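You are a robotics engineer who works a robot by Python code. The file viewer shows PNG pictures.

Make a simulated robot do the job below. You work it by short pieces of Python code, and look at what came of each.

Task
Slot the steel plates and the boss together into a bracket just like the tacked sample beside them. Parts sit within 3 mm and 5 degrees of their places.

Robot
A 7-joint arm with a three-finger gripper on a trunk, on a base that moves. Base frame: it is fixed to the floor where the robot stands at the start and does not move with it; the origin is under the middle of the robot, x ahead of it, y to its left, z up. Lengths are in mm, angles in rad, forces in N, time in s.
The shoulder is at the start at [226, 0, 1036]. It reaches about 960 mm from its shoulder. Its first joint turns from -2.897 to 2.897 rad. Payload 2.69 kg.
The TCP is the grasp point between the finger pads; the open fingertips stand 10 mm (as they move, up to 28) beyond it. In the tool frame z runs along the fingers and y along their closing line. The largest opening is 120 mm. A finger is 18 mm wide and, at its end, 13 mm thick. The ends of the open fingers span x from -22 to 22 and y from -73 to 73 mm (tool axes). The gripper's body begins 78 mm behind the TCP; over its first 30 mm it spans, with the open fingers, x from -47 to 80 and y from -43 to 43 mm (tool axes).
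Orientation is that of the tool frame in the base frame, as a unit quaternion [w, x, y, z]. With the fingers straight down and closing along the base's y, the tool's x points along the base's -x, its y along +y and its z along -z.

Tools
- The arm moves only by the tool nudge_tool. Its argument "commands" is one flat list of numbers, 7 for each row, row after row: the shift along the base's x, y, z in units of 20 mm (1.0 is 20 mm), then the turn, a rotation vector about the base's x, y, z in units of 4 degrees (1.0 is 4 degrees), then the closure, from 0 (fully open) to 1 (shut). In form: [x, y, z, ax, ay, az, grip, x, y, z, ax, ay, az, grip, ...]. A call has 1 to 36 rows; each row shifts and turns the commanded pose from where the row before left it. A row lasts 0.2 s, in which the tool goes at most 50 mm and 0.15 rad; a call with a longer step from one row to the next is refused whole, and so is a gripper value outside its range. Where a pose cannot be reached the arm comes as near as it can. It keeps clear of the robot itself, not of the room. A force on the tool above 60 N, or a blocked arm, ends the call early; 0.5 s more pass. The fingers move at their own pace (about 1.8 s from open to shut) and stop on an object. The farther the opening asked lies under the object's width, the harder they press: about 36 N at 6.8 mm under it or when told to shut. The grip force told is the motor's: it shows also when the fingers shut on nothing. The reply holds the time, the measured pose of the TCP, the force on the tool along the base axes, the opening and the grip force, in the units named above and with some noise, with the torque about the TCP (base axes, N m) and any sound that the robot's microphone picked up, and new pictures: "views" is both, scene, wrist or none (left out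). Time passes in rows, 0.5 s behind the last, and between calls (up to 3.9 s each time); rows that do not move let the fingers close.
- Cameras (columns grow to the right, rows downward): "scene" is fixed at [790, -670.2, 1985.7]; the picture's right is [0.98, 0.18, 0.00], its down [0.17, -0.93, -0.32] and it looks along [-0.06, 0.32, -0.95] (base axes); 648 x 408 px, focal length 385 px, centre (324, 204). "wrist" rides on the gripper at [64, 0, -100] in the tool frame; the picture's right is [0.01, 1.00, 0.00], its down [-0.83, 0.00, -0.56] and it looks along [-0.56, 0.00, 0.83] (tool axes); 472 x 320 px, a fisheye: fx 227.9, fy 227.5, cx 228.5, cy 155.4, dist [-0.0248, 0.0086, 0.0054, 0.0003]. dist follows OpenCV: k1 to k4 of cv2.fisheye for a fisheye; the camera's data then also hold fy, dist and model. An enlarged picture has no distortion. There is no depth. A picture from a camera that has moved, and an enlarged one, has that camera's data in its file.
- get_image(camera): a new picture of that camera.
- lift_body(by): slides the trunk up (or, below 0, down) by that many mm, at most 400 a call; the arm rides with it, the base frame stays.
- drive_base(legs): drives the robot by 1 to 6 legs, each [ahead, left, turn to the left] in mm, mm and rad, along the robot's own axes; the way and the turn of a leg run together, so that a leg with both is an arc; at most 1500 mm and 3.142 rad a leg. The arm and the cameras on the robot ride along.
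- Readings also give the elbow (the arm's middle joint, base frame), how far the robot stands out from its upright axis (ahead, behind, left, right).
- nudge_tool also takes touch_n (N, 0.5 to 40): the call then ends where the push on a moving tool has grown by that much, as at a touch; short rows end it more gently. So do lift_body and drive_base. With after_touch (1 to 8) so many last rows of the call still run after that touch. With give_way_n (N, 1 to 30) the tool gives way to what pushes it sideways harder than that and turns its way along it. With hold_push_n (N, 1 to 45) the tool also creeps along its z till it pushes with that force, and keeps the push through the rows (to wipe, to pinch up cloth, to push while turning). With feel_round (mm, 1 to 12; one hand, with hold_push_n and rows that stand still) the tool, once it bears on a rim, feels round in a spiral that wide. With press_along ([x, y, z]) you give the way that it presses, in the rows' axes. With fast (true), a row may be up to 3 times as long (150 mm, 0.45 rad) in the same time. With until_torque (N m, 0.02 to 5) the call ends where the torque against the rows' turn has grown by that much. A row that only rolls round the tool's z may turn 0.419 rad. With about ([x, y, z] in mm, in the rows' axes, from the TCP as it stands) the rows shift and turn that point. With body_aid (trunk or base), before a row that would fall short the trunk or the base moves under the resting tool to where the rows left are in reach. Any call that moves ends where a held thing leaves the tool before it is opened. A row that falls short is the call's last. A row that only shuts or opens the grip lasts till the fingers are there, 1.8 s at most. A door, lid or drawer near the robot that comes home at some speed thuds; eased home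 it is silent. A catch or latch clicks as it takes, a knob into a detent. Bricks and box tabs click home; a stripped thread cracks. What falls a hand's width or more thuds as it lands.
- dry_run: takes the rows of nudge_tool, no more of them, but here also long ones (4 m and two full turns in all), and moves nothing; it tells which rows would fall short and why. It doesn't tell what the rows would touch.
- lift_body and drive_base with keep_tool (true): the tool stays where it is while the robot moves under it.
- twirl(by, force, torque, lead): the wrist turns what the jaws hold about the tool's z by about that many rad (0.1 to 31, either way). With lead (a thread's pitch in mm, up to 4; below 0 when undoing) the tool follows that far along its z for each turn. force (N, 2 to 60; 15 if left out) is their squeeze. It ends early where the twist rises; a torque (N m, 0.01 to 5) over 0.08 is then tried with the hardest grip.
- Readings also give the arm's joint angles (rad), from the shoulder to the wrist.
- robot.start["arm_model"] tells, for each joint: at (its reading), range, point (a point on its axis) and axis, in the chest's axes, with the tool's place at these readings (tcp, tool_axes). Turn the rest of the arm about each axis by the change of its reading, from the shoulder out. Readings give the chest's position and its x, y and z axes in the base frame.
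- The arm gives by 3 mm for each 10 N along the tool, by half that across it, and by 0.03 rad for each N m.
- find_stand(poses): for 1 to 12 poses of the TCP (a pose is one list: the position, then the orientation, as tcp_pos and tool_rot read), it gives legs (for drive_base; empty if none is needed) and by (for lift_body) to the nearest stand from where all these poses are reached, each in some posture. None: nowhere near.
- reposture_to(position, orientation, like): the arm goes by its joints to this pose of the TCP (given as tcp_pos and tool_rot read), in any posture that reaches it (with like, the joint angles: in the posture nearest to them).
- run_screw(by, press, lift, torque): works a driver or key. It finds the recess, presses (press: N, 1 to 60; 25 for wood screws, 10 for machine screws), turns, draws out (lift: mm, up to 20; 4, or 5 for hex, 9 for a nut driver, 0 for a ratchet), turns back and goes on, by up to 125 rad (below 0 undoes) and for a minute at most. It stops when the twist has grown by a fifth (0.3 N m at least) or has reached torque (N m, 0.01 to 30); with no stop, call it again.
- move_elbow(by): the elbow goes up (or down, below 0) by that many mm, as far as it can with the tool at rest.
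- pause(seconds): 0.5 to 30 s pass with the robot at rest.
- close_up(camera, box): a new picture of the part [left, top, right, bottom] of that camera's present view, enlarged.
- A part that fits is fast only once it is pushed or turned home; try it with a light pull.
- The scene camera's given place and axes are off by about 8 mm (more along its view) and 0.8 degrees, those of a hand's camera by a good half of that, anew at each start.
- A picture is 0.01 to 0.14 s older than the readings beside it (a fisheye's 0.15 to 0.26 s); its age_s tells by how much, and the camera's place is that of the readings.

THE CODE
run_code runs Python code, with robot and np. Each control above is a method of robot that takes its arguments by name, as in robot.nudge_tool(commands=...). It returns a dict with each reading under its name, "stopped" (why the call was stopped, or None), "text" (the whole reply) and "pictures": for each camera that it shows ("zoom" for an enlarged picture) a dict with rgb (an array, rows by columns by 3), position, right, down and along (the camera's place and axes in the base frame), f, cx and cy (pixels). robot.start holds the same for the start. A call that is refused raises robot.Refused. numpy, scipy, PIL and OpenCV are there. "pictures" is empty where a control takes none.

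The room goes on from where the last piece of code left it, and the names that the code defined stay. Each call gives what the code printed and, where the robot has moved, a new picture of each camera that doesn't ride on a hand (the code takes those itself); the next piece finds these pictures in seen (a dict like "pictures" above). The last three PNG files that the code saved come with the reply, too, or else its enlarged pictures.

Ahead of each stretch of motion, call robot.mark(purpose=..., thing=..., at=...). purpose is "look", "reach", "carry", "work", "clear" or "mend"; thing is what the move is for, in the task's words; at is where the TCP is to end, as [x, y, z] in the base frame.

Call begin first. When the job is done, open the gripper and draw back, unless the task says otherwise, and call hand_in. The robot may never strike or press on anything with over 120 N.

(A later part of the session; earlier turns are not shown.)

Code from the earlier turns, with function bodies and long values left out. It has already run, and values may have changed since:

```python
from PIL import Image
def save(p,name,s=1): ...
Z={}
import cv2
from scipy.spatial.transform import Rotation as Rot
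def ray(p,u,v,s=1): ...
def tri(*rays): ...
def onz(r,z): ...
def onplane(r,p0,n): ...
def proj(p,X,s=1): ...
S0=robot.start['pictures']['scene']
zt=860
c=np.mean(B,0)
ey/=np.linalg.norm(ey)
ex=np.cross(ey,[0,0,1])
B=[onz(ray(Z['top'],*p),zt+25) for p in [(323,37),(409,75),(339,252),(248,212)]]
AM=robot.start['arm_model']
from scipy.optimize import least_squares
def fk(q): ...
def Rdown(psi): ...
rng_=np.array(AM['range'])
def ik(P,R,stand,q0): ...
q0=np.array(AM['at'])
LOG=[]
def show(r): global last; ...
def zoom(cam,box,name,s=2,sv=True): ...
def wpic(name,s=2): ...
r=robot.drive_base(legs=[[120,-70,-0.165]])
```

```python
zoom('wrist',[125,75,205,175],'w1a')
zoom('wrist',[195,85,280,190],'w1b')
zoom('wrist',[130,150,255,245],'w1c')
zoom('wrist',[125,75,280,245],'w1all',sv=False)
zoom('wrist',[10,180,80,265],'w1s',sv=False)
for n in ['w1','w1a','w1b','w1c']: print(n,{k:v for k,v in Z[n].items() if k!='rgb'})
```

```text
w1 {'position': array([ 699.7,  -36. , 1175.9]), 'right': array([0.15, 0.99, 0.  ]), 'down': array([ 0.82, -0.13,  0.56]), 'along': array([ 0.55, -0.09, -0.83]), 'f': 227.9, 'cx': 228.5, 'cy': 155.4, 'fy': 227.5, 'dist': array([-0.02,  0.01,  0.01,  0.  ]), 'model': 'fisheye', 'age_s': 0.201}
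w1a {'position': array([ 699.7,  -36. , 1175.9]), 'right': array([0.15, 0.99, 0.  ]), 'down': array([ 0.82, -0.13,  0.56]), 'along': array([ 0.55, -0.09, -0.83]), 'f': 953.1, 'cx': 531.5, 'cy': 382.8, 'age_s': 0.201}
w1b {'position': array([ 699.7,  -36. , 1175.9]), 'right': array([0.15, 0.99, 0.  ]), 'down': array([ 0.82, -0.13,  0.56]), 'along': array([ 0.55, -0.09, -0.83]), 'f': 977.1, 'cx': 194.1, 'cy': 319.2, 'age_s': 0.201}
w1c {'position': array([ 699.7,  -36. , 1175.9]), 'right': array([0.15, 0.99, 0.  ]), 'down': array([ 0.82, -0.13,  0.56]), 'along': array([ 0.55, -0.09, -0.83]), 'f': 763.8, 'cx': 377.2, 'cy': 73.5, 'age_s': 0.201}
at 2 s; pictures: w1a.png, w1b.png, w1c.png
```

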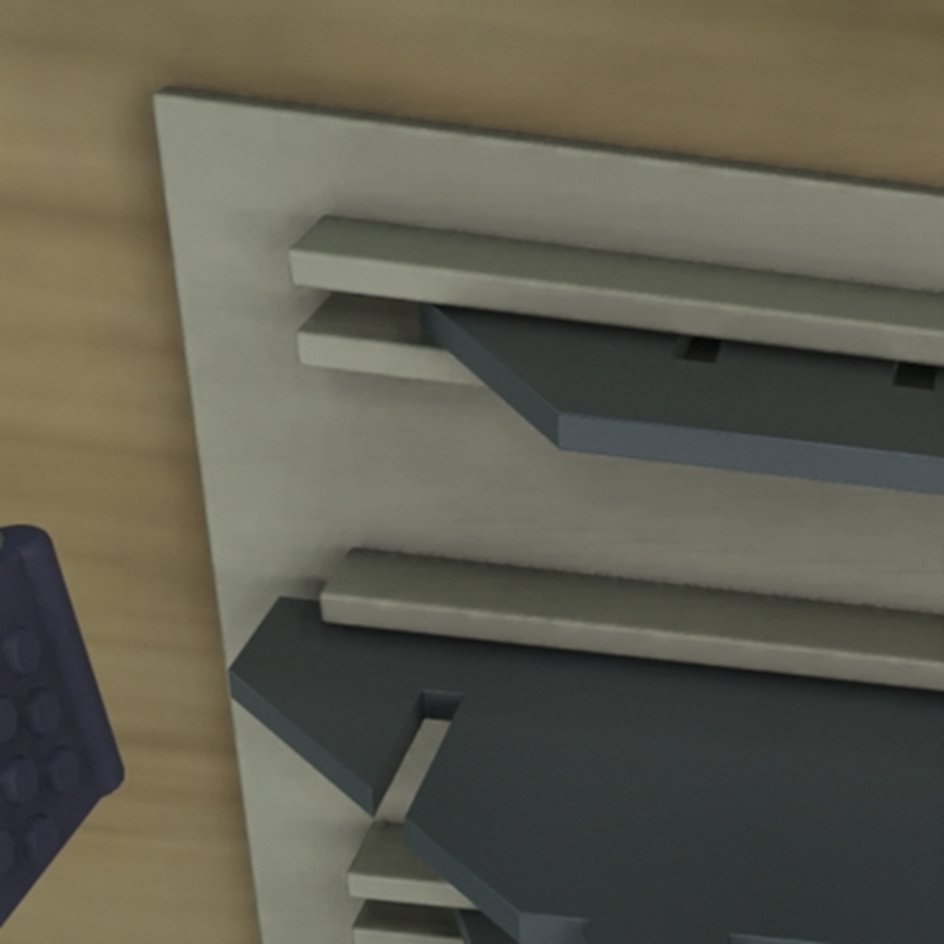

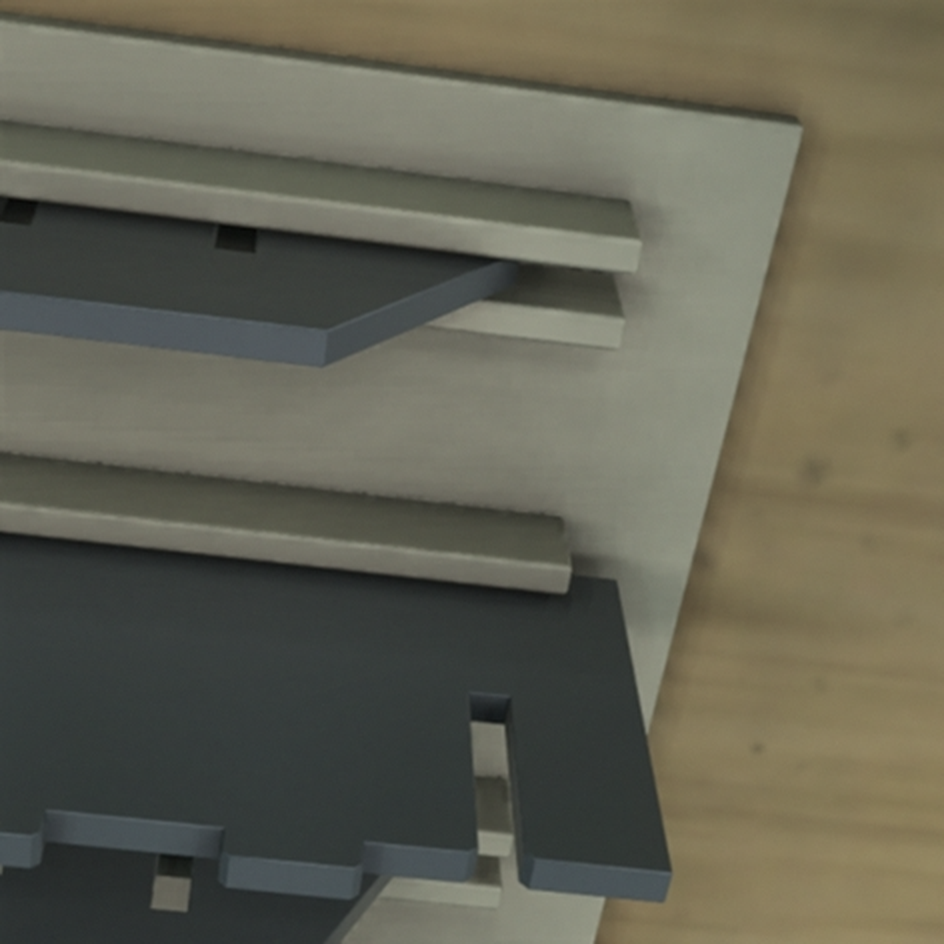

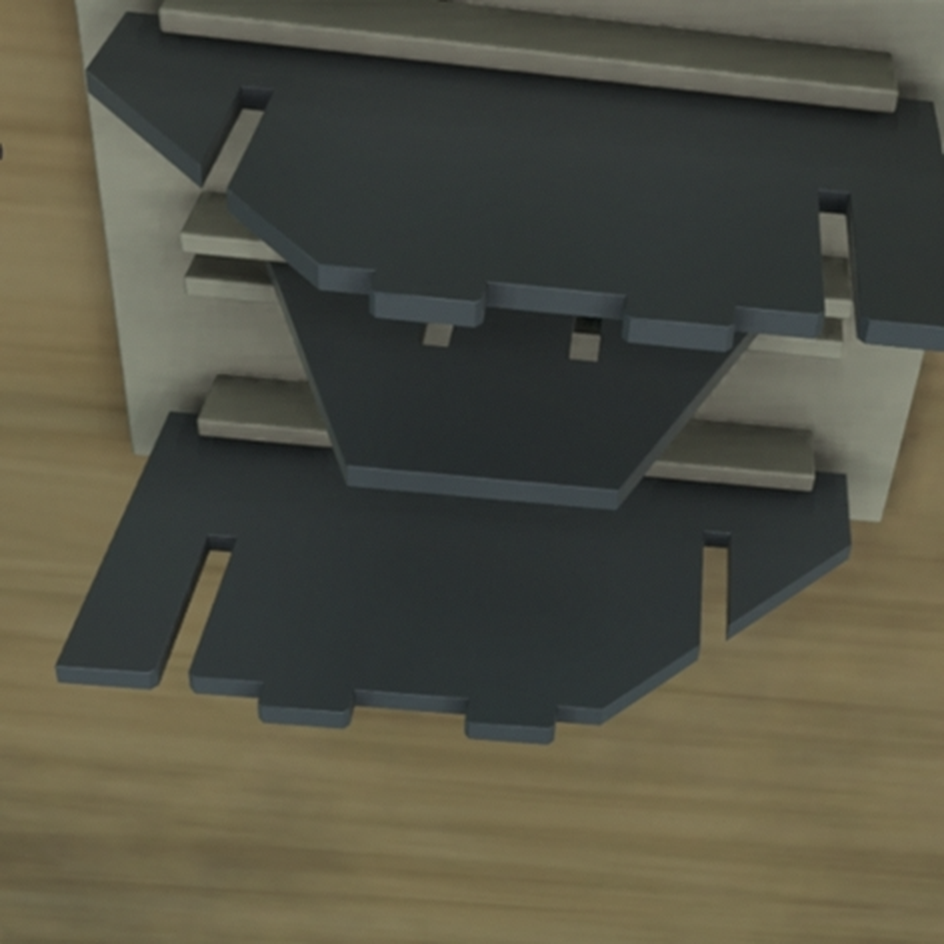

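```python
V={}
def mosaic(name,cam,box,step=56,size=70):
    l,t,r_,b=box;W,H=(472,320) if cam=='wrist' else (648,408)
    sx,sy=(size,size) if cam=='wrist' else (100,64)
    stx,sty=(step,step) if cam=='wrist' else (88,54)
    nx=max(1,int(np.ceil((r_-l-sx)/stx))+1);ny=max(1,int(np.ceil((b-t-sy)/sty))+1)
    ps=[]
    for y in np.linspace(t,max(t,b-sy),ny):
        for x in np.linspace(l,max(l,r_-sx),nx):
            bx=[int(x),int(y),min(W,int(x)+sx),min(H,int(y)+sy)]
            try: ps.append(robot.close_up(camera=cam,box=bx)['pictures']['zoom'])
            except robot.Refused as e: print(bx,e)
    V.setdefault(name,dict(pics=[],read=LOG[-1] if LOG else None))['pics']+=ps
    return ps
def sample(pics,X):
    sh=X.shape[:-1];X=X.reshape(-1,3);acc=np.zeros((len(X),3));w=np.zeros(len(X))
    for p in pics:
        uv=proj(p,X);H,W=p['rgb'].shape[:2]
        ok=((X-p['position'])@p['along'])>0
        d=np.minimum(np.minimum(uv[:,0],W-1-uv[:,0]),np.minimum(uv[:,1],H-1-uv[:,1]))
        wt=np.where(ok&(d>0),np.minimum(d,60)**2,0)*(p['f']/1000)**4
        if wt.max()==0: continue
        im=cv2.remap(np.asarray(p['rgb'],np.float32),uv[:,0].reshape(sh).astype(np.float32),uv[:,1].reshape(sh).astype(np.float32),cv2.INTER_CUBIC).reshape(-1,3)
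        acc+=im*wt[:,None];w+=wt
    return (acc/np.maximum(w,1e-12)[:,None]).reshape(*sh,3)
import time
t=time.time()
ps=mosaic('v1','wrist',[125,75,282,245]);print(len(ps),[p['f'] for p in ps],time.time()-t)
ps=mosaic('v1','wrist',[10,180,110,262])
robot.mark(purpose='reach',thing='steel plates in the rack',at=[866,-281,1074])
x,y,h=last['robot x, y, heading'];th=-0.35-h
d=Rot.from_euler('z',-h).as_matrix()[:2,:2]@np.array([225-x,-190-y])
M=np.array([[np.sin(th)/th,-(1-np.cos(th))/th],[(1-np.cos(th))/th,np.sin(th)/th]])
a=np.linalg.solve(M,d);print(a,th)
r=robot.drive_base(legs=[[float(a[0]),float(a[1]),float(th)]]);show(r)
wpic('w2')
```

```text
9 [1281.3, 1409.2, 1421.5, 1353.3, 1483.2, 1488.6, 1259.6, 1378.4, 1387.7] 5.880802154541016
[135.7  -80.65] -0.18999999999999997
stopped: None
time: 3.4
tcp_pos: [873.5, -284.7, 1074.7]
tool_rot: [0.001, 0.175, 0.985, 0.0]
contact_force: [-0.3, 0.1, -0.7]
moment: [0.02, -0.03, -0.01]
width: 120.0
grip_force: 0.0
joint angles: [-1.314, 1.976, 1.154, 1.77, -2.072, -1.861, -0.616]
elbow: [652.7, -21.6, 1189.8]
trunk travel left (down, up): [-613.0, 0.0]
robot x, y, heading: [230.6, -194.0, -0.358]
stands out: [686.0, 306.0, 381.0, 306.0]
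chest position: [349.7, -236.1, 1036.2]
chest axes: [[0.9387, -0.3448, -0.0002], [0.3448, 0.9387, 0.0001], [0.0001, -0.0002, 1.0]]
at 3 s; pictures: scene, w2.png
```

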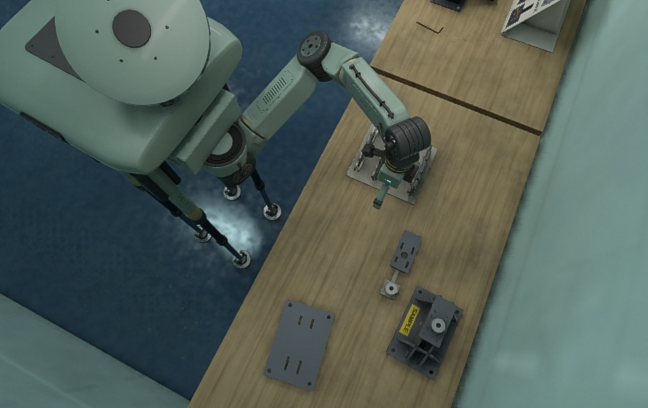

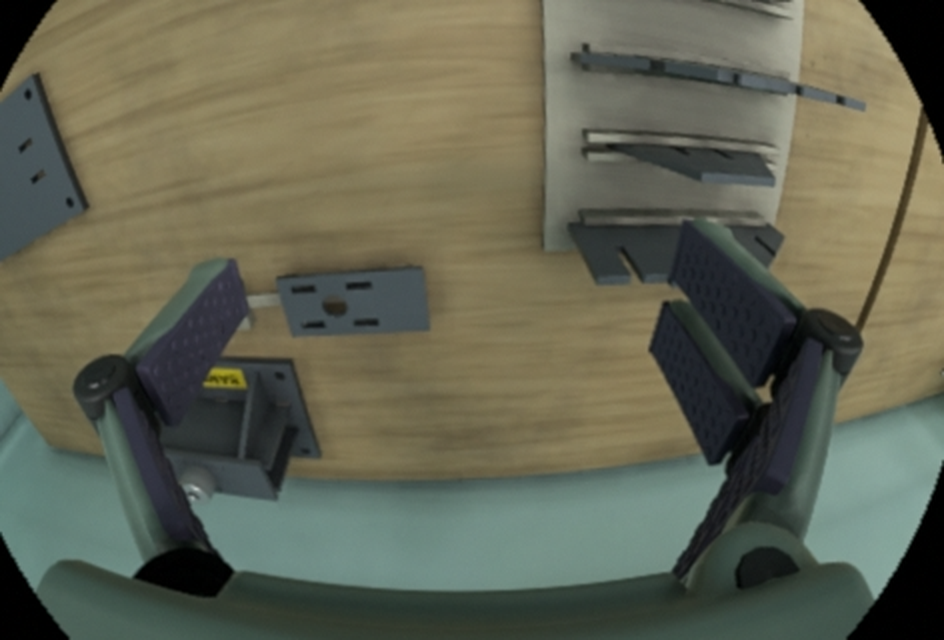

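```python
mosaic('v2','wrist',[265,0,440,150])
mosaic('v2','wrist',[80,120,225,255])
mosaic('v2','wrist',[0,30,70,135])
zoom('wrist',[265,0,400,145],'w2a')
zoom('wrist',[75,120,225,260],'w2b')
zoom('wrist',[0,25,70,135],'w2c')
```

```text
at 3 s; pictures: w2a.png, w2b.png, w2c.png
```

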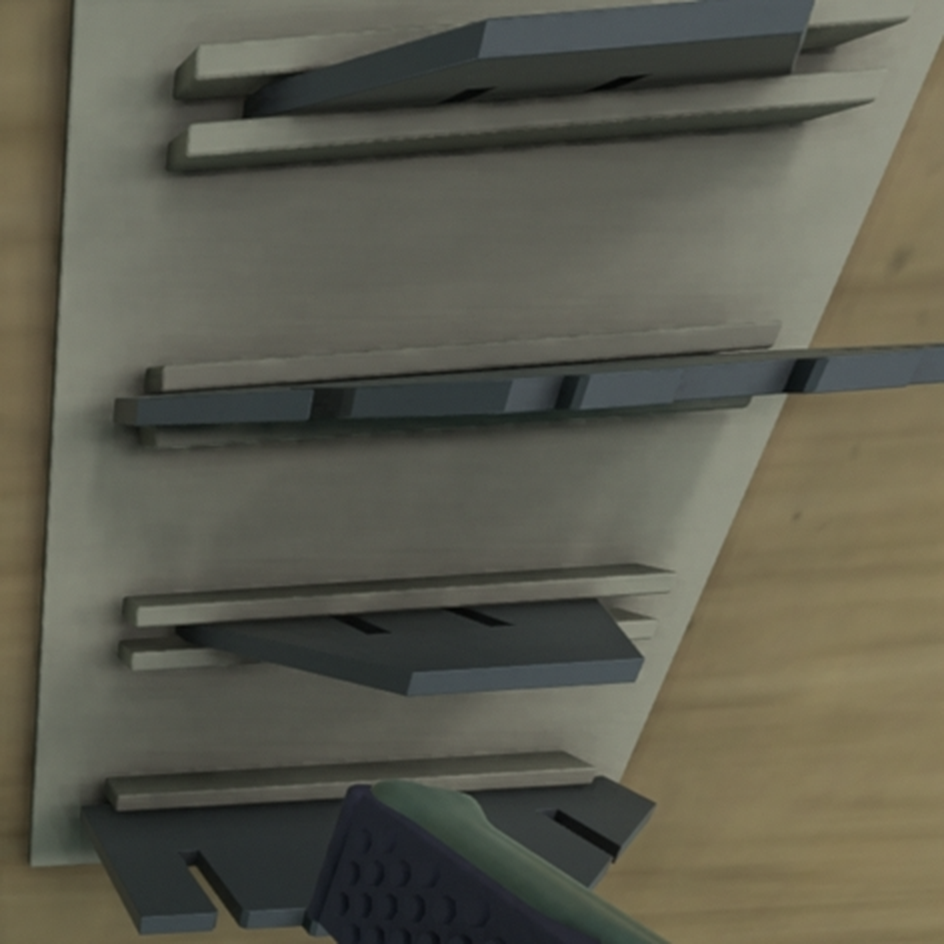

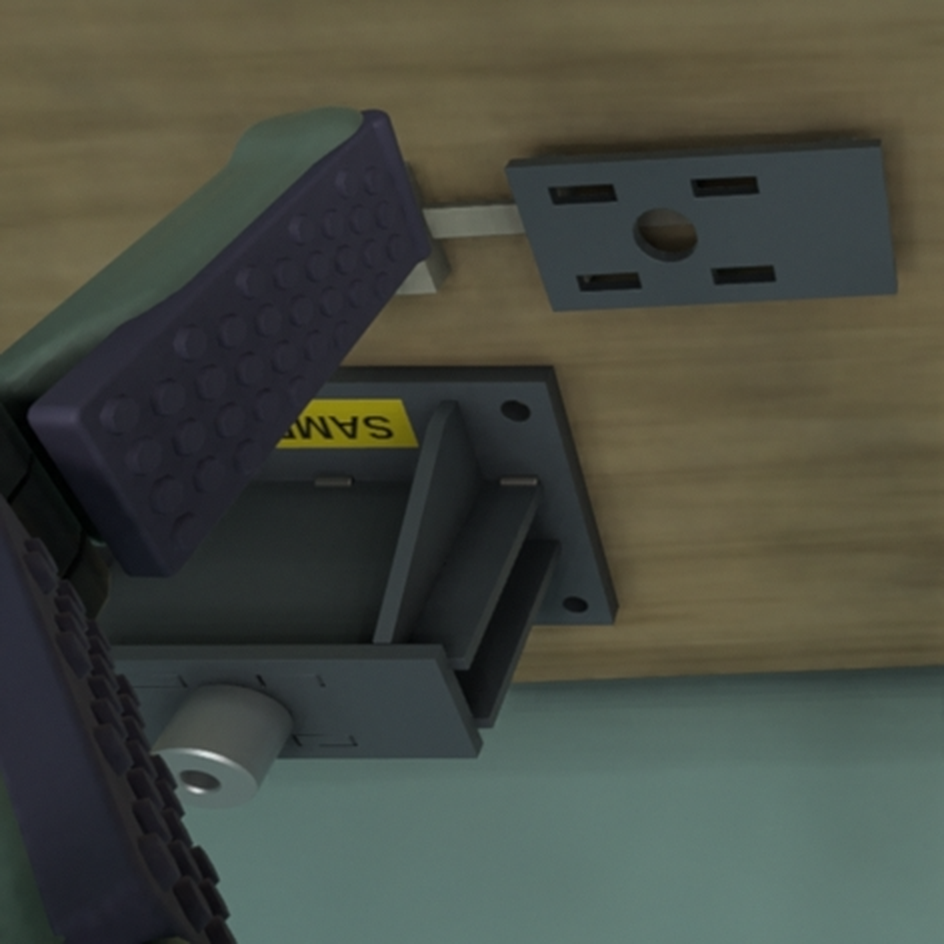

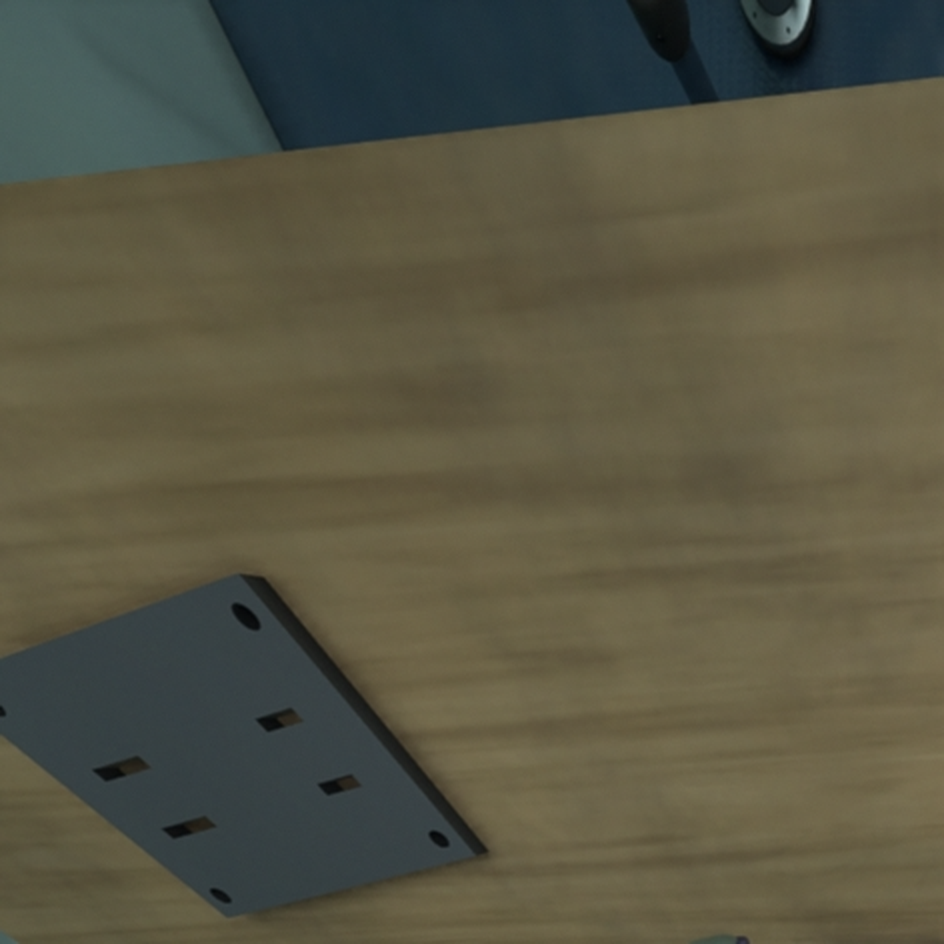

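```python
# observations: (view, picture name, scale, point, u, v)
OBS=[]
def ob(view,pic,s,**pts):
    for k,(u,v) in pts.items():
        p=Z[pic] if isinstance(pic,str) else pic
        o,d=ray(p,u,v,s);Rc=camR(p)
        OBS.append((view,k,Rc.T@d,1.0/(p['f']*s)*1.5))
        VP.setdefault(view,(np.array(p['position'],float),Rc))
def camR(p):
    M=np.stack([p['right'],p['down'],p['along']],1);U,_,Vt=np.linalg.svd(M);return U@Vt
VP={}
ob('S','rack1',2,RA=(331,654),RB=(619,80),r1mm=(517,401),r1pm=(533,405))
ob('S','rack2',2,RC=(911,162),r3pm=(508,317),r3pp=(592,136),w4pm=(652,603))
ob('S','rack',1,RD=(412,376))
ob('S','top',1,Tmm=(248,212),Tmp=(323,37),Tpp=(409,75),Tpm=(339,252),boss=(257,325))
ob('S','samp2',1.5,SH1=(417,106),SH2=(851,341),Sboss=(633,498))
ob('S','samp3',1.5,SH4=(133,239))
ob('S','base',1.5,BH1=(429,76),BH2=(651,146),BH3=(541,531))
ob('v0','wr',2,RA=(241,105),RB=(884,246),RC=(828,609),r1pp=(606,353),r3pp=(561,646))
ob('v0','ws',2,Tmm=(437,321),SH1=(476,431),SH2=(545,545),SH4=(22,353),boss=(240,367),Sboss=(20,704))
ob('v1','w1a',2,RA=(154,95),r1mm=(559,413),r1pm=(559,448))
ob('v1','w1b',2,RB=(802,126),r1pp=(324,366))
ob('v1','w1c',2,RC=(881,521),RD=(134,455),r3pm=(348,485),r3pp=(616,509),w4pm=(58,681))
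ob('v2','w2a',2,RD=(31,865),r1mm=(486,19),r1pm=(480,58),r1pp=(803,32),r3pm=(408,696),r3pp=(636,681),w4pm=(141,933))
ob('v2','w2b',2,Tmm=(506,168),Tmp=(881,148),Tpp=(897,293),Tpm=(553,310),SH1=(515,410),SH2=(575,604),Sboss=(200,781))
ob('v2','w2c',2,BH1=(246,616),BH2=(439,838),BH3=(221,895))
LEVEL=[['RA','RB','RC','RD'],['Tmm','Tmp','Tpp','Tpm'],['SH1','SH2','SH4','BH1','BH2','BH3']]
def BA(verbose=True,sp=0.6,sr=0.0015):
    global PT,CAM,MOUNT
    views=list(VP);names=sorted({o[1] for o in OBS})
    names=[n for n in names if len({o[0] for o in OBS if o[1]==n})>1]
    obs=[o for o in OBS if o[1] in names]
    X0=np.array([tri(*[(VP[o[0]][0],VP[o[0]][1]@o[2]) for o in obs if o[1]==n])[0] for n in names])
    vi=np.array([views.index(o[0]) for o in obs]);pi=np.array([names.index(o[1]) for o in obs])
    D=np.array([o[2] for o in obs]);sg=np.array([o[3] for o in obs])
    def cams(x):
        m=x[:6];out={}
        for i,v in enumerate(views):
            e=x[6+6*i:12+6*i];o,R=VP[v]
            if v=='S': out[v]=(o+e[:3],Rot.from_rotvec(e[3:]).as_matrix()@R)
            else: out[v]=(o+R@m[:3]+e[:3],Rot.from_rotvec(e[3:]).as_matrix()@R@Rot.from_rotvec(m[3:]).as_matrix())
        return out
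    nv=6+6*len(views)
    pri=np.r_[[4]*3,[.006]*3,np.concatenate([[10]*3+[.012]*3 if v=='S' else [sp]*3+[sr]*3 for v in views])]
    def f(x):
        C=cams(x);X=x[nv:].reshape(-1,3)
        O=np.array([C[v][0] for v in views])[vi];R=np.array([C[v][1] for v in views])[vi]
        c=np.einsum('nji,nj->ni',R,X[pi]-O);c/=np.linalg.norm(c,axis=1)[:,None]
        lv=[]
        for g in LEVEL:
            z=np.array([X[names.index(n),2] for n in g if n in names]);lv+=list((z-z.mean())/0.1)
        return np.r_[((c-D)/sg[:,None]).ravel(),x[:nv]/pri,lv]
    s=least_squares(f,np.r_[np.zeros(nv),X0.ravel()],x_scale=np.r_[pri,np.ones(X0.size)],loss='soft_l1',f_scale=2)
    CAM=cams(s.x);PT=dict(zip(names,s.x[nv:].reshape(-1,3)));MOUNT=s.x[:6]
    res=np.linalg.norm(s.fun[:3*len(obs)].reshape(-1,3),axis=1)
    cov=np.linalg.inv(s.jac.T@s.jac);sd=np.sqrt(np.diag(cov))
    if verbose:
        print('rms',np.sqrt((res**2).mean()),'worst',[(obs[i][0],obs[i][1],round(res[i],1)) for i in np.argsort(-res)[:6]])
        print('mount',MOUNT[:3],np.degrees(MOUNT[3:]),'sd',sd[:3],np.degrees(sd[3:6]))
        for i,v in enumerate(views): print(v,s.x[6+6*i:9+6*i],np.degrees(s.x[9+6*i:12+6*i]))
        for i,n in enumerate(names): print(n,PT[n],sd[nv+3*i:nv+3*i+3])
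BA()
```

```text
rms 0.5724549365590252 worst [('v0', 'r1pp', np.float64(1.5)), ('S', 'r3pm', np.float64(1.3)), ('S', 'RB', np.float64(1.2)), ('S', 'r3pp', np.float64(1.1)), ('v2', 'r3pm', np.float64(1.0)), ('S', 'Tpm', np.float64(1.0))]
mount [-0.17  0.82  0.79] [ 0.02  0.28 -0.22] sd [3.59 3.57 3.85] [0.12 0.15 0.17]
S [-5.93 -2.42  1.27] [ 0.17  0.77 -0.54]
v0 [ 0.02 -0.15  0.26] [ 0.   -0.02 -0.11]
v1 [ 0.1   0.3  -0.24] [0.06 0.05 0.01]
v2 [-0.09 -0.14 -0.02] [-0.05 -0.02  0.12]
BH1 [ 662.22 -606.06  876.2 ] [3.52 3.39 4.34]
BH2 [ 773.66 -620.32  876.19] [3.74 3.62 4.34]
BH3 [ 751.69 -794.85  876.2 ] [3.82 3.93 4.34]
RA [ 757.39 -186.52  870.77] [3.75 3.55 4.12]
RB [815.06  14.72 870.77] [4.12 3.94 4.12]
RC [1034.91  -48.37  870.78] [4.73 4.33 4.12]
RD [ 977.75 -249.77  870.79] [4.36 3.98 4.12]
SH1 [1017.39 -509.93  876.19] [4.39 4.02 4.34]
SH2 [1122.64 -547.33  876.2 ] [4.8  4.32 4.34]
SH4 [ 958.82 -675.9   876.2 ] [4.23 4.07 4.34]
Sboss [1045.69 -599.35  986.47] [4.43 4.1  4.16]
Tmm [ 923.34 -449.79  885.3 ] [4.09 3.79 4.27]
Tmp [ 955.59 -337.77  885.31] [4.23 3.85 4.27]
Tpm [ 976.47 -465.21  885.31] [4.27 3.93 4.27]
Tpp [1008.42 -353.14  885.31] [4.41 3.98 4.27]
boss [ 932.23 -516.84  904.38] [4.16 3.88 4.43]
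r1mm [ 798.71 -122.82  920.48] [3.89 3.68 4.03]
r1pm [ 803.64 -124.07  921.38] [3.9  3.68 4.03]
r1pp [821.5  -62.63 920.56] [4.02 3.81 4.05]
r3pm [ 919.97 -153.3   950.99] [4.18 3.89 4.  ]
r3pp [935.45 -99.6  951.07] [4.27 4.   4.  ]
w4pm [ 960.67 -229.37  960.19] [4.23 3.91 4.01]
at 3 s; pictures: none, as the robot has not moved
```

```python
from PIL import ImageDraw
def fix(p,view):
    o,R=CAM[view];q=dict(p);q.update(position=o,right=R[:,0],down=R[:,1],along=R[:,2]);return q
def vpics(view): return [fix(p,view) for p in V[view]['pics']]
def rect(pics,o,e1,e2,a,b,s=6,name=None,gain=1.0,grid=10,lines=None,gamma=0.7):
    A=np.arange(a[0],a[1],1/s)+.5/s;Bb=np.arange(b[1],b[0],-1/s)-.5/s
    X=np.array(o)+A[None,:,None]*np.array(e1)+Bb[:,None,None]*np.array(e2)
    im=sample(pics,X)
    if name:
        I=Image.fromarray((255*np.clip(im*gain/255,0,1)**gamma).astype(np.uint8));d=ImageDraw.Draw(I)
        for x in np.arange(np.ceil(a[0]/grid)*grid,a[1],grid):
            d.line([((x-a[0])*s,0),((x-a[0])*s,8)],fill='red');d.text(((x-a[0])*s+2,8),'%g'%x,fill='yellow')
            for y in np.arange(np.ceil(b[0]/grid)*grid,b[1],grid): d.point([((x-a[0])*s,(b[1]-y)*s)],fill='red')
        for y in np.arange(np.ceil(b[0]/grid)*grid,b[1],grid):
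            d.line([(0,(b[1]-y)*s),(8,(b[1]-y)*s)],fill='red');d.text((10,(b[1]-y)*s-5),'%g'%y,fill='yellow')
        for L in lines or []:
            d.line([((x-a[0])*s-.5,(b[1]-y)*s-.5) for x,y in L],fill=(0,255,0))
        I.save(name+'.png')
    return im
def rackframe():
    global RO,RU,RV
    RO=np.mean([PT[k] for k in('RA','RB','RC','RD')],0)
    v=PT['RB']-PT['RA']+PT['RC']-PT['RD'];u=PT['RD']-PT['RA']+PT['RC']-PT['RB']
    a=(np.arctan2(u[1],u[0])+np.arctan2(v[1],v[0])-np.pi/2)/2
    RU=np.array([np.cos(a),np.sin(a),0]);RV=np.array([-np.sin(a),np.cos(a),0]);return np.degrees(a)
EZ=np.array([0,0,1.])
def rk(X): d=np.array(X)-RO;return np.array([d@RU,d@RV,d[2]])
ob('S','rack1',2,w2s1=(734,412),w2s2=(751,417),w2e=(919,70))
ob('v1','w1a',2,w2s1=(520,913),w2k=(232,667))
ob('v1','w1c',2,w2s2=(318,288))
ob('v1','w1b',2,w2e=(665,900))
ob('v0','wr',2,w2e=(736,602))
ob('v2','w2a',2,w2s1=(513,380),w2s2=(505,413),w2k=(136,397))
BA(False);print(rackframe(),RO)
for n in PT:
    if n[0] in 'rwR': print(n,rk(PT[n]))
```

```text
-15.959510182044577 [ 896.15 -117.53  870.83]
RA [-114.51 -104.61   -0.  ]
RB [-114.41  104.81   -0.01]
RC [114.22 104.57   0.  ]
RD [ 114.7  -104.78    0.01]
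r1mm [-92.27 -31.97  49.7 ]
r1pm [-87.19 -31.82  50.6 ]
r1pp [-86.91  32.21  49.76]
r3pm [ 32.66 -27.94  80.26]
r3pp [32.78 27.97 80.3 ]
w2e [-26.89  90.05  88.94]
w2k [-32.53 -89.91  33.41]
w2s1 [-32.37 -29.88  89.27]
w2s2 [-27.38 -30.    89.9 ]
w4pm [ 92.69 -89.87  89.45]
at 3 s; pictures: none, as the robot has not moved
```

```python
rect(vpics('v1'),RO-32.7*RU,RV,EZ,(-100,100),(0,105),s=7,name='a',gain=2)
rect(vpics('v1'),RO+86.9*RU,RV,EZ,(-100,100),(0,105),s=7,name='b',gain=2)
rect(vpics('v1'),RO+89.5*EZ,RV,RU,(-100,100),(-50,50),s=7,name='c',gain=2)
```

```text
at 3 s; pictures: a.png, b.png, c.png
```

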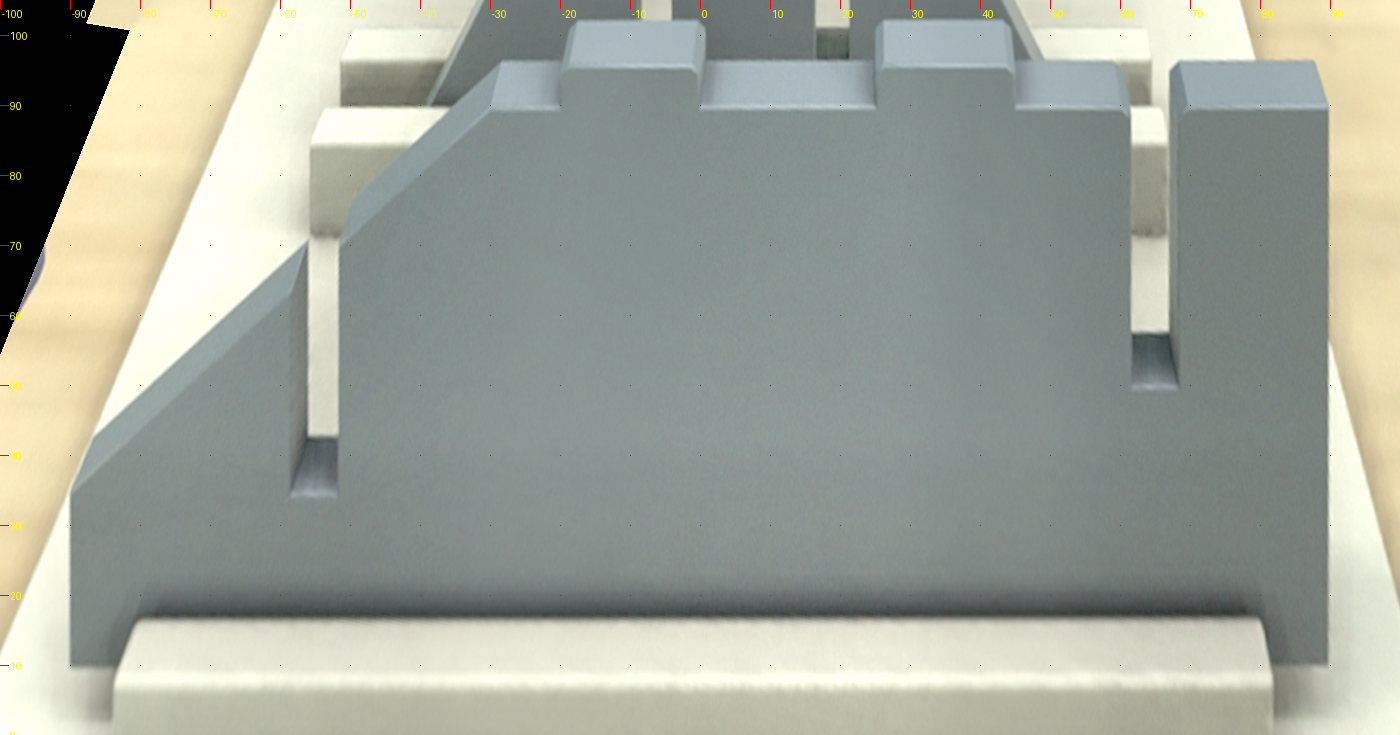

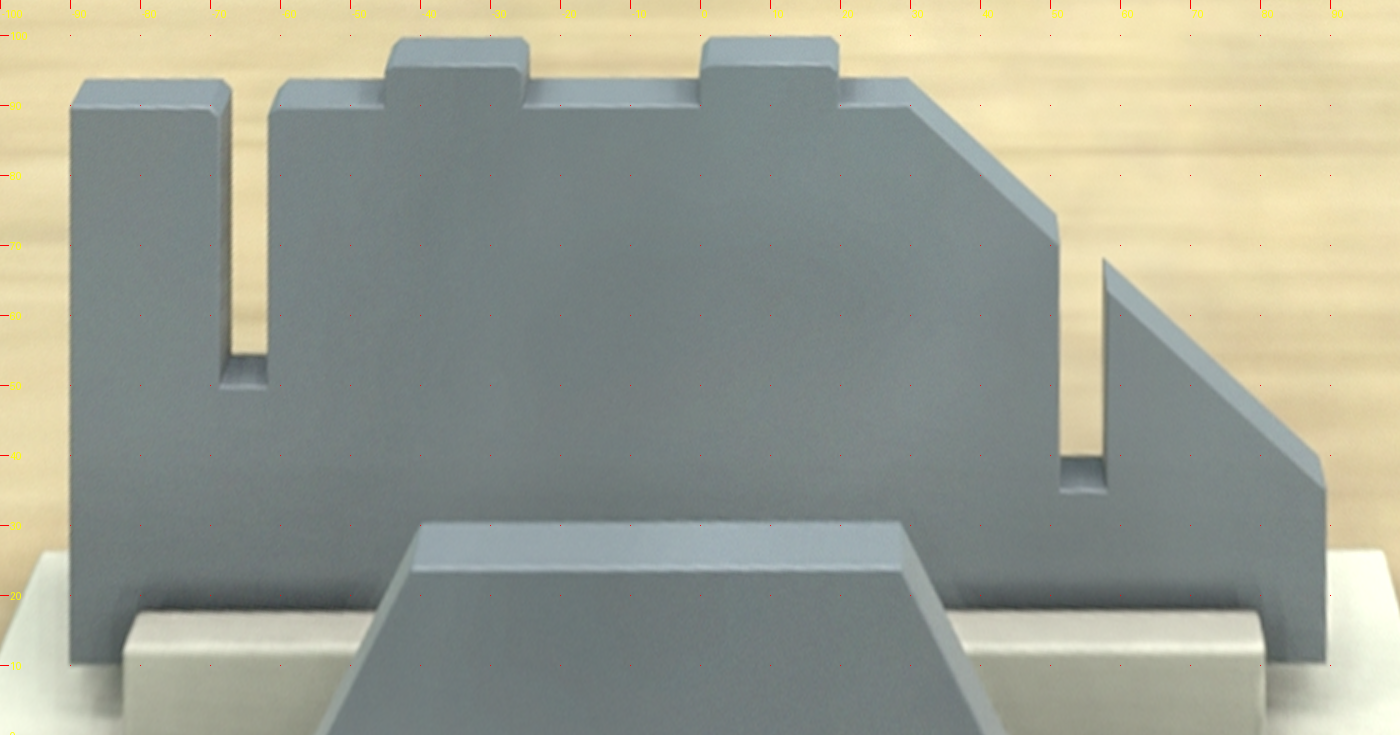

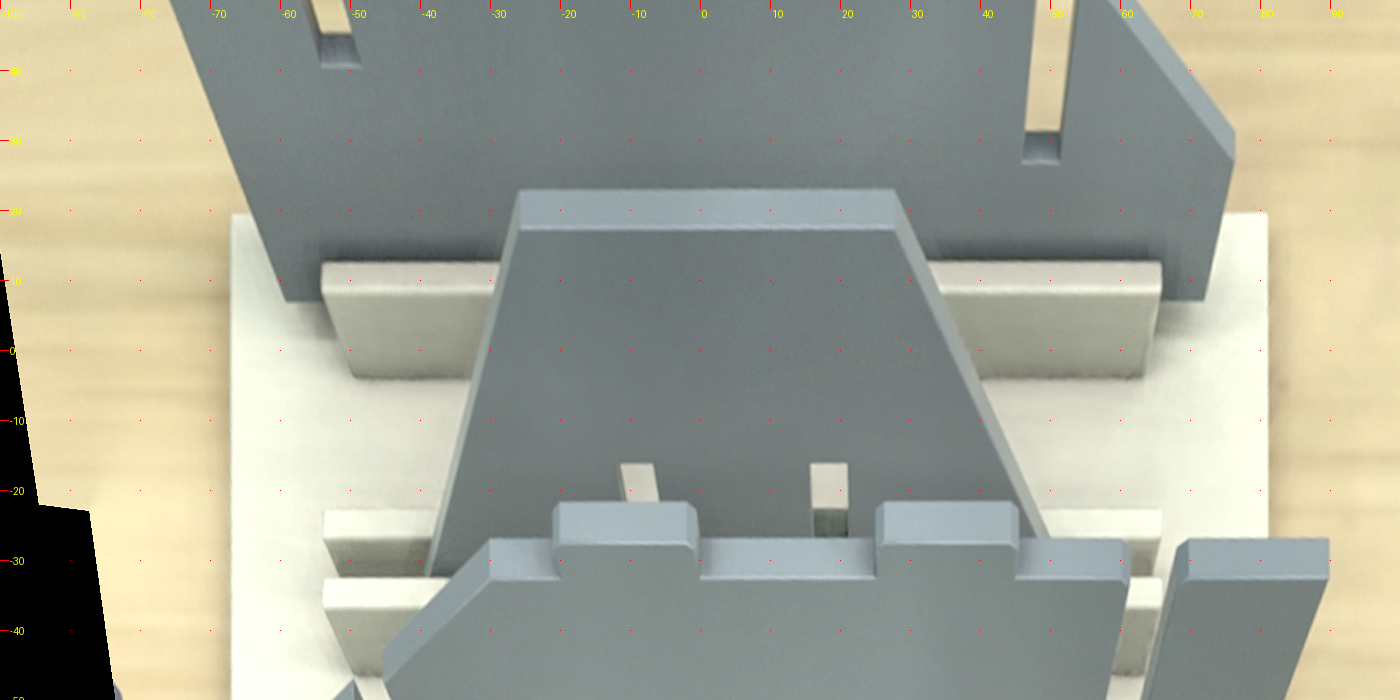

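```python
def q2R(q): return Rot.from_quat([q[1],q[2],q[3],q[0]]).as_matrix()
def meas(r=None):
    r=r or last; return np.array(r['tcp_pos'],float),q2R(r['tool_rot'])
def yaw(R): return np.degrees(np.arctan2(R[1,0],R[0,0]))
def tilt(R): return np.degrees(Rot.from_matrix(R@Rdown(yaw(R)).T).as_rotvec())[:2]
CMD=dict(p=meas()[0],R=Rdown(yaw(meas()[1])),g=0.0)
def plan(wps,g=None,v=36,w=0.125,rad=40,gspan=(0,1),tail=0):
    """wps: list of (pos, rotvec_deg cumulative from the start); rounded corners, eased ends"""
    P=[np.r_[CMD['p'],0,0,0]]+[np.r_[p,np.radians(a)] for p,a in wps]
    pts=[P[0]]
    for i in range(1,len(P)-1):
        a,b,c=P[i-1],P[i],P[i+1]
        f1=min(.5,rad/max(1e-6,np.linalg.norm((b-a)[:3])));f2=min(.5,rad/max(1e-6,np.linalg.norm((c-b)[:3])))
        s,e=b+(a-b)*f1,b+(c-b)*f2
        pts+=[(1-t)**2*s+2*t*(1-t)*b+t*t*e for t in np.linspace(0,1,12)]
    pts.append(P[-1]);pts=np.array(pts);d=np.diff(pts,axis=0)
    cost=np.r_[0,np.cumsum(np.maximum(np.linalg.norm(d[:,:3],axis=1)/v,np.linalg.norm(d[:,3:],axis=1)/w)+1e-9)]
    n=int(np.ceil(cost[-1]+1.6)) if cost[-1]>1 else max(1,int(np.ceil(cost[-1]*2)))
    sp=np.minimum(1,np.minimum(np.arange(1,n+1),np.arange(n,0,-1))/2.6);u=np.r_[0,np.cumsum(sp)]/sp.sum()*cost[-1]
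    Q=np.stack([np.interp(u,cost,pts[:,k]) for k in range(6)],1)
    g1=CMD['g'] if g is None else g;rows=[]
    for i in range(n):
        dr=(Rot.from_rotvec(Q[i+1,3:])*Rot.from_rotvec(Q[i,3:]).inv()).as_rotvec()
        f=np.clip(((i+1)/n-gspan[0])/(gspan[1]-gspan[0]),0,1)
        rows.append(np.r_[(Q[i+1,:3]-Q[i,:3])/20,np.degrees(dr)/4,CMD['g']+(g1-CMD['g'])*f])
    rows+=[np.r_[np.zeros(6),g1]]*tail
    return np.array(rows)
def rv(R,turn=None):
    """rotation vector (deg) from the commanded orientation to R; turn: wanted yaw change if over 180"""
    return np.degrees(Rot.from_matrix(R@CMD['R'].T).as_rotvec())
def run(rows,quiet=False,**kw):
    rows=np.atleast_2d(np.array(rows,float))
    r=robot.nudge_tool(commands=[float(x) for x in rows.ravel()],**kw)
    for w_ in rows:
        CMD['p']=CMD['p']+w_[:3]*20;CMD['R']=Rot.from_rotvec(np.radians(w_[3:6]*4)).as_matrix()@CMD['R']
    CMD['g']=rows[-1,6]
    global last;last=r;LOG.append({k:v for k,v in r.items() if k!='pictures'})
    p,R=meas(r)
    if not quiet:
        print('stopped:',r['stopped'],'| rows',len(rows),'| t',r['time'])
        print(' tcp',p,'cmd',CMD['p'],'yaw %.2f cmd %.2f'%(yaw(R),yaw(CMD['R'])),'tilt',tilt(R),tilt(CMD['R']))
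        print(' F',r['contact_force'],'M',r['moment'],'w',r['width'],'gf',r['grip_force'],'q',r['joint angles'])
        ex={k:v for k,v in r.items() if k not in robot.start and k!='taken'}
        if ex: print(' ',ex)
    return r
def dry(rows):
    r=robot.dry_run(commands=[float(x) for x in np.array(rows).ravel()]);print(r['text'])
def gw(width): return float(np.clip(1-width/120,0,1))
G=RO-29.9*RU+9*RV;ang=rackframe()
Rg=Rdown(ang+90)
rows=plan([(np.r_[G[:2],1020],rv(Rg))],g=gw(40))
print(len(rows),G);dry(rows)
robot.mark(purpose='reach',thing='first web plate',at=[float(G[0]),float(G[1]),955])
r=run(rows);print(r['text'])
wpic('w3')
```

```text
14 [ 869.87 -100.66  870.83]
every row is in reach
stopped: None | rows 14 | t 6.4
 tcp [ 869.7  -99.  1019.6] cmd [ 869.87 -100.66 1020.  ] yaw 74.15 cmd 74.04 tilt [-0.3   0.21] [0. 0.]
 F [0.0, -0.3, 0.1] M [0.0, -0.02, -0.05] w 40.1 gf 0.1 q [-1.674, 1.855, 1.227, 1.77, -1.937, -1.836, 1.3]
  {"joints allow a turn about the tool's z of": [1.745, -0.873]}
time: 6.4
tcp_pos: [869.7, -99.0, 1019.6]
tool_rot: [0.001, 0.798, 0.603, -0.003]
contact_force: [0.0, -0.3, 0.1]
moment: [0.0, -0.02, -0.05]
width: 40.1
grip_force: 0.1
joint angles: [-1.674, 1.855, 1.227, 1.77, -1.937, -1.836, 1.3]
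elbow: [561.0, 55.1, 1148.5]
joints allow a turn about the tool's z of: [1.745, -0.873]
trunk travel left (down, up): [-613.0, 0.0]
robot x, y, heading: [231.0, -194.4, -0.358]
stands out: [611.0, 306.0, 410.0, 306.0]
chest position: [349.9, -236.4, 1036.1]
chest axes: [[0.9386, -0.3449, 0.0002], [0.3449, 0.9386, 0.0], [-0.0001, 0.0001, 1.0]]
at 6 s; pictures: scene, w3.png
```

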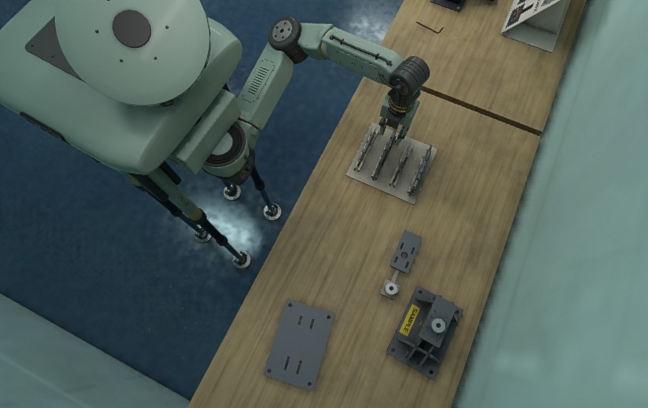

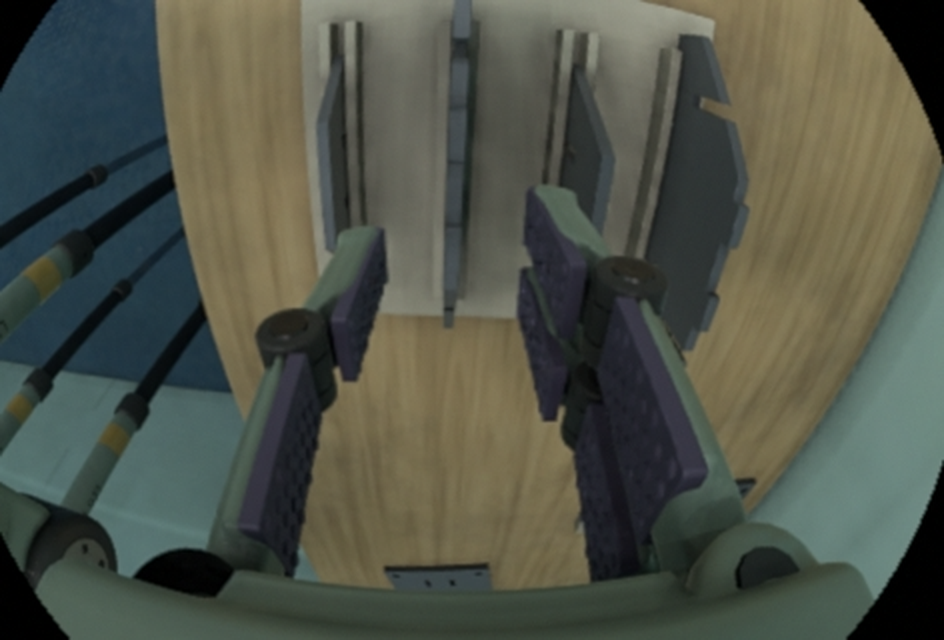

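```python
mosaic('v3','wrist',[145,0,385,180])
mosaic('v3','wrist',[185,245,255,315])
zoom('wrist',[145,0,265,120],'w3a')
zoom('wrist',[265,0,385,125],'w3b')
zoom('wrist',[165,85,295,215],'w3c')
zoom('wrist',[185,245,255,315],'w3d',sv=False)
```

```text
at 6 s; pictures: w3a.png, w3b.png, w3c.png
```

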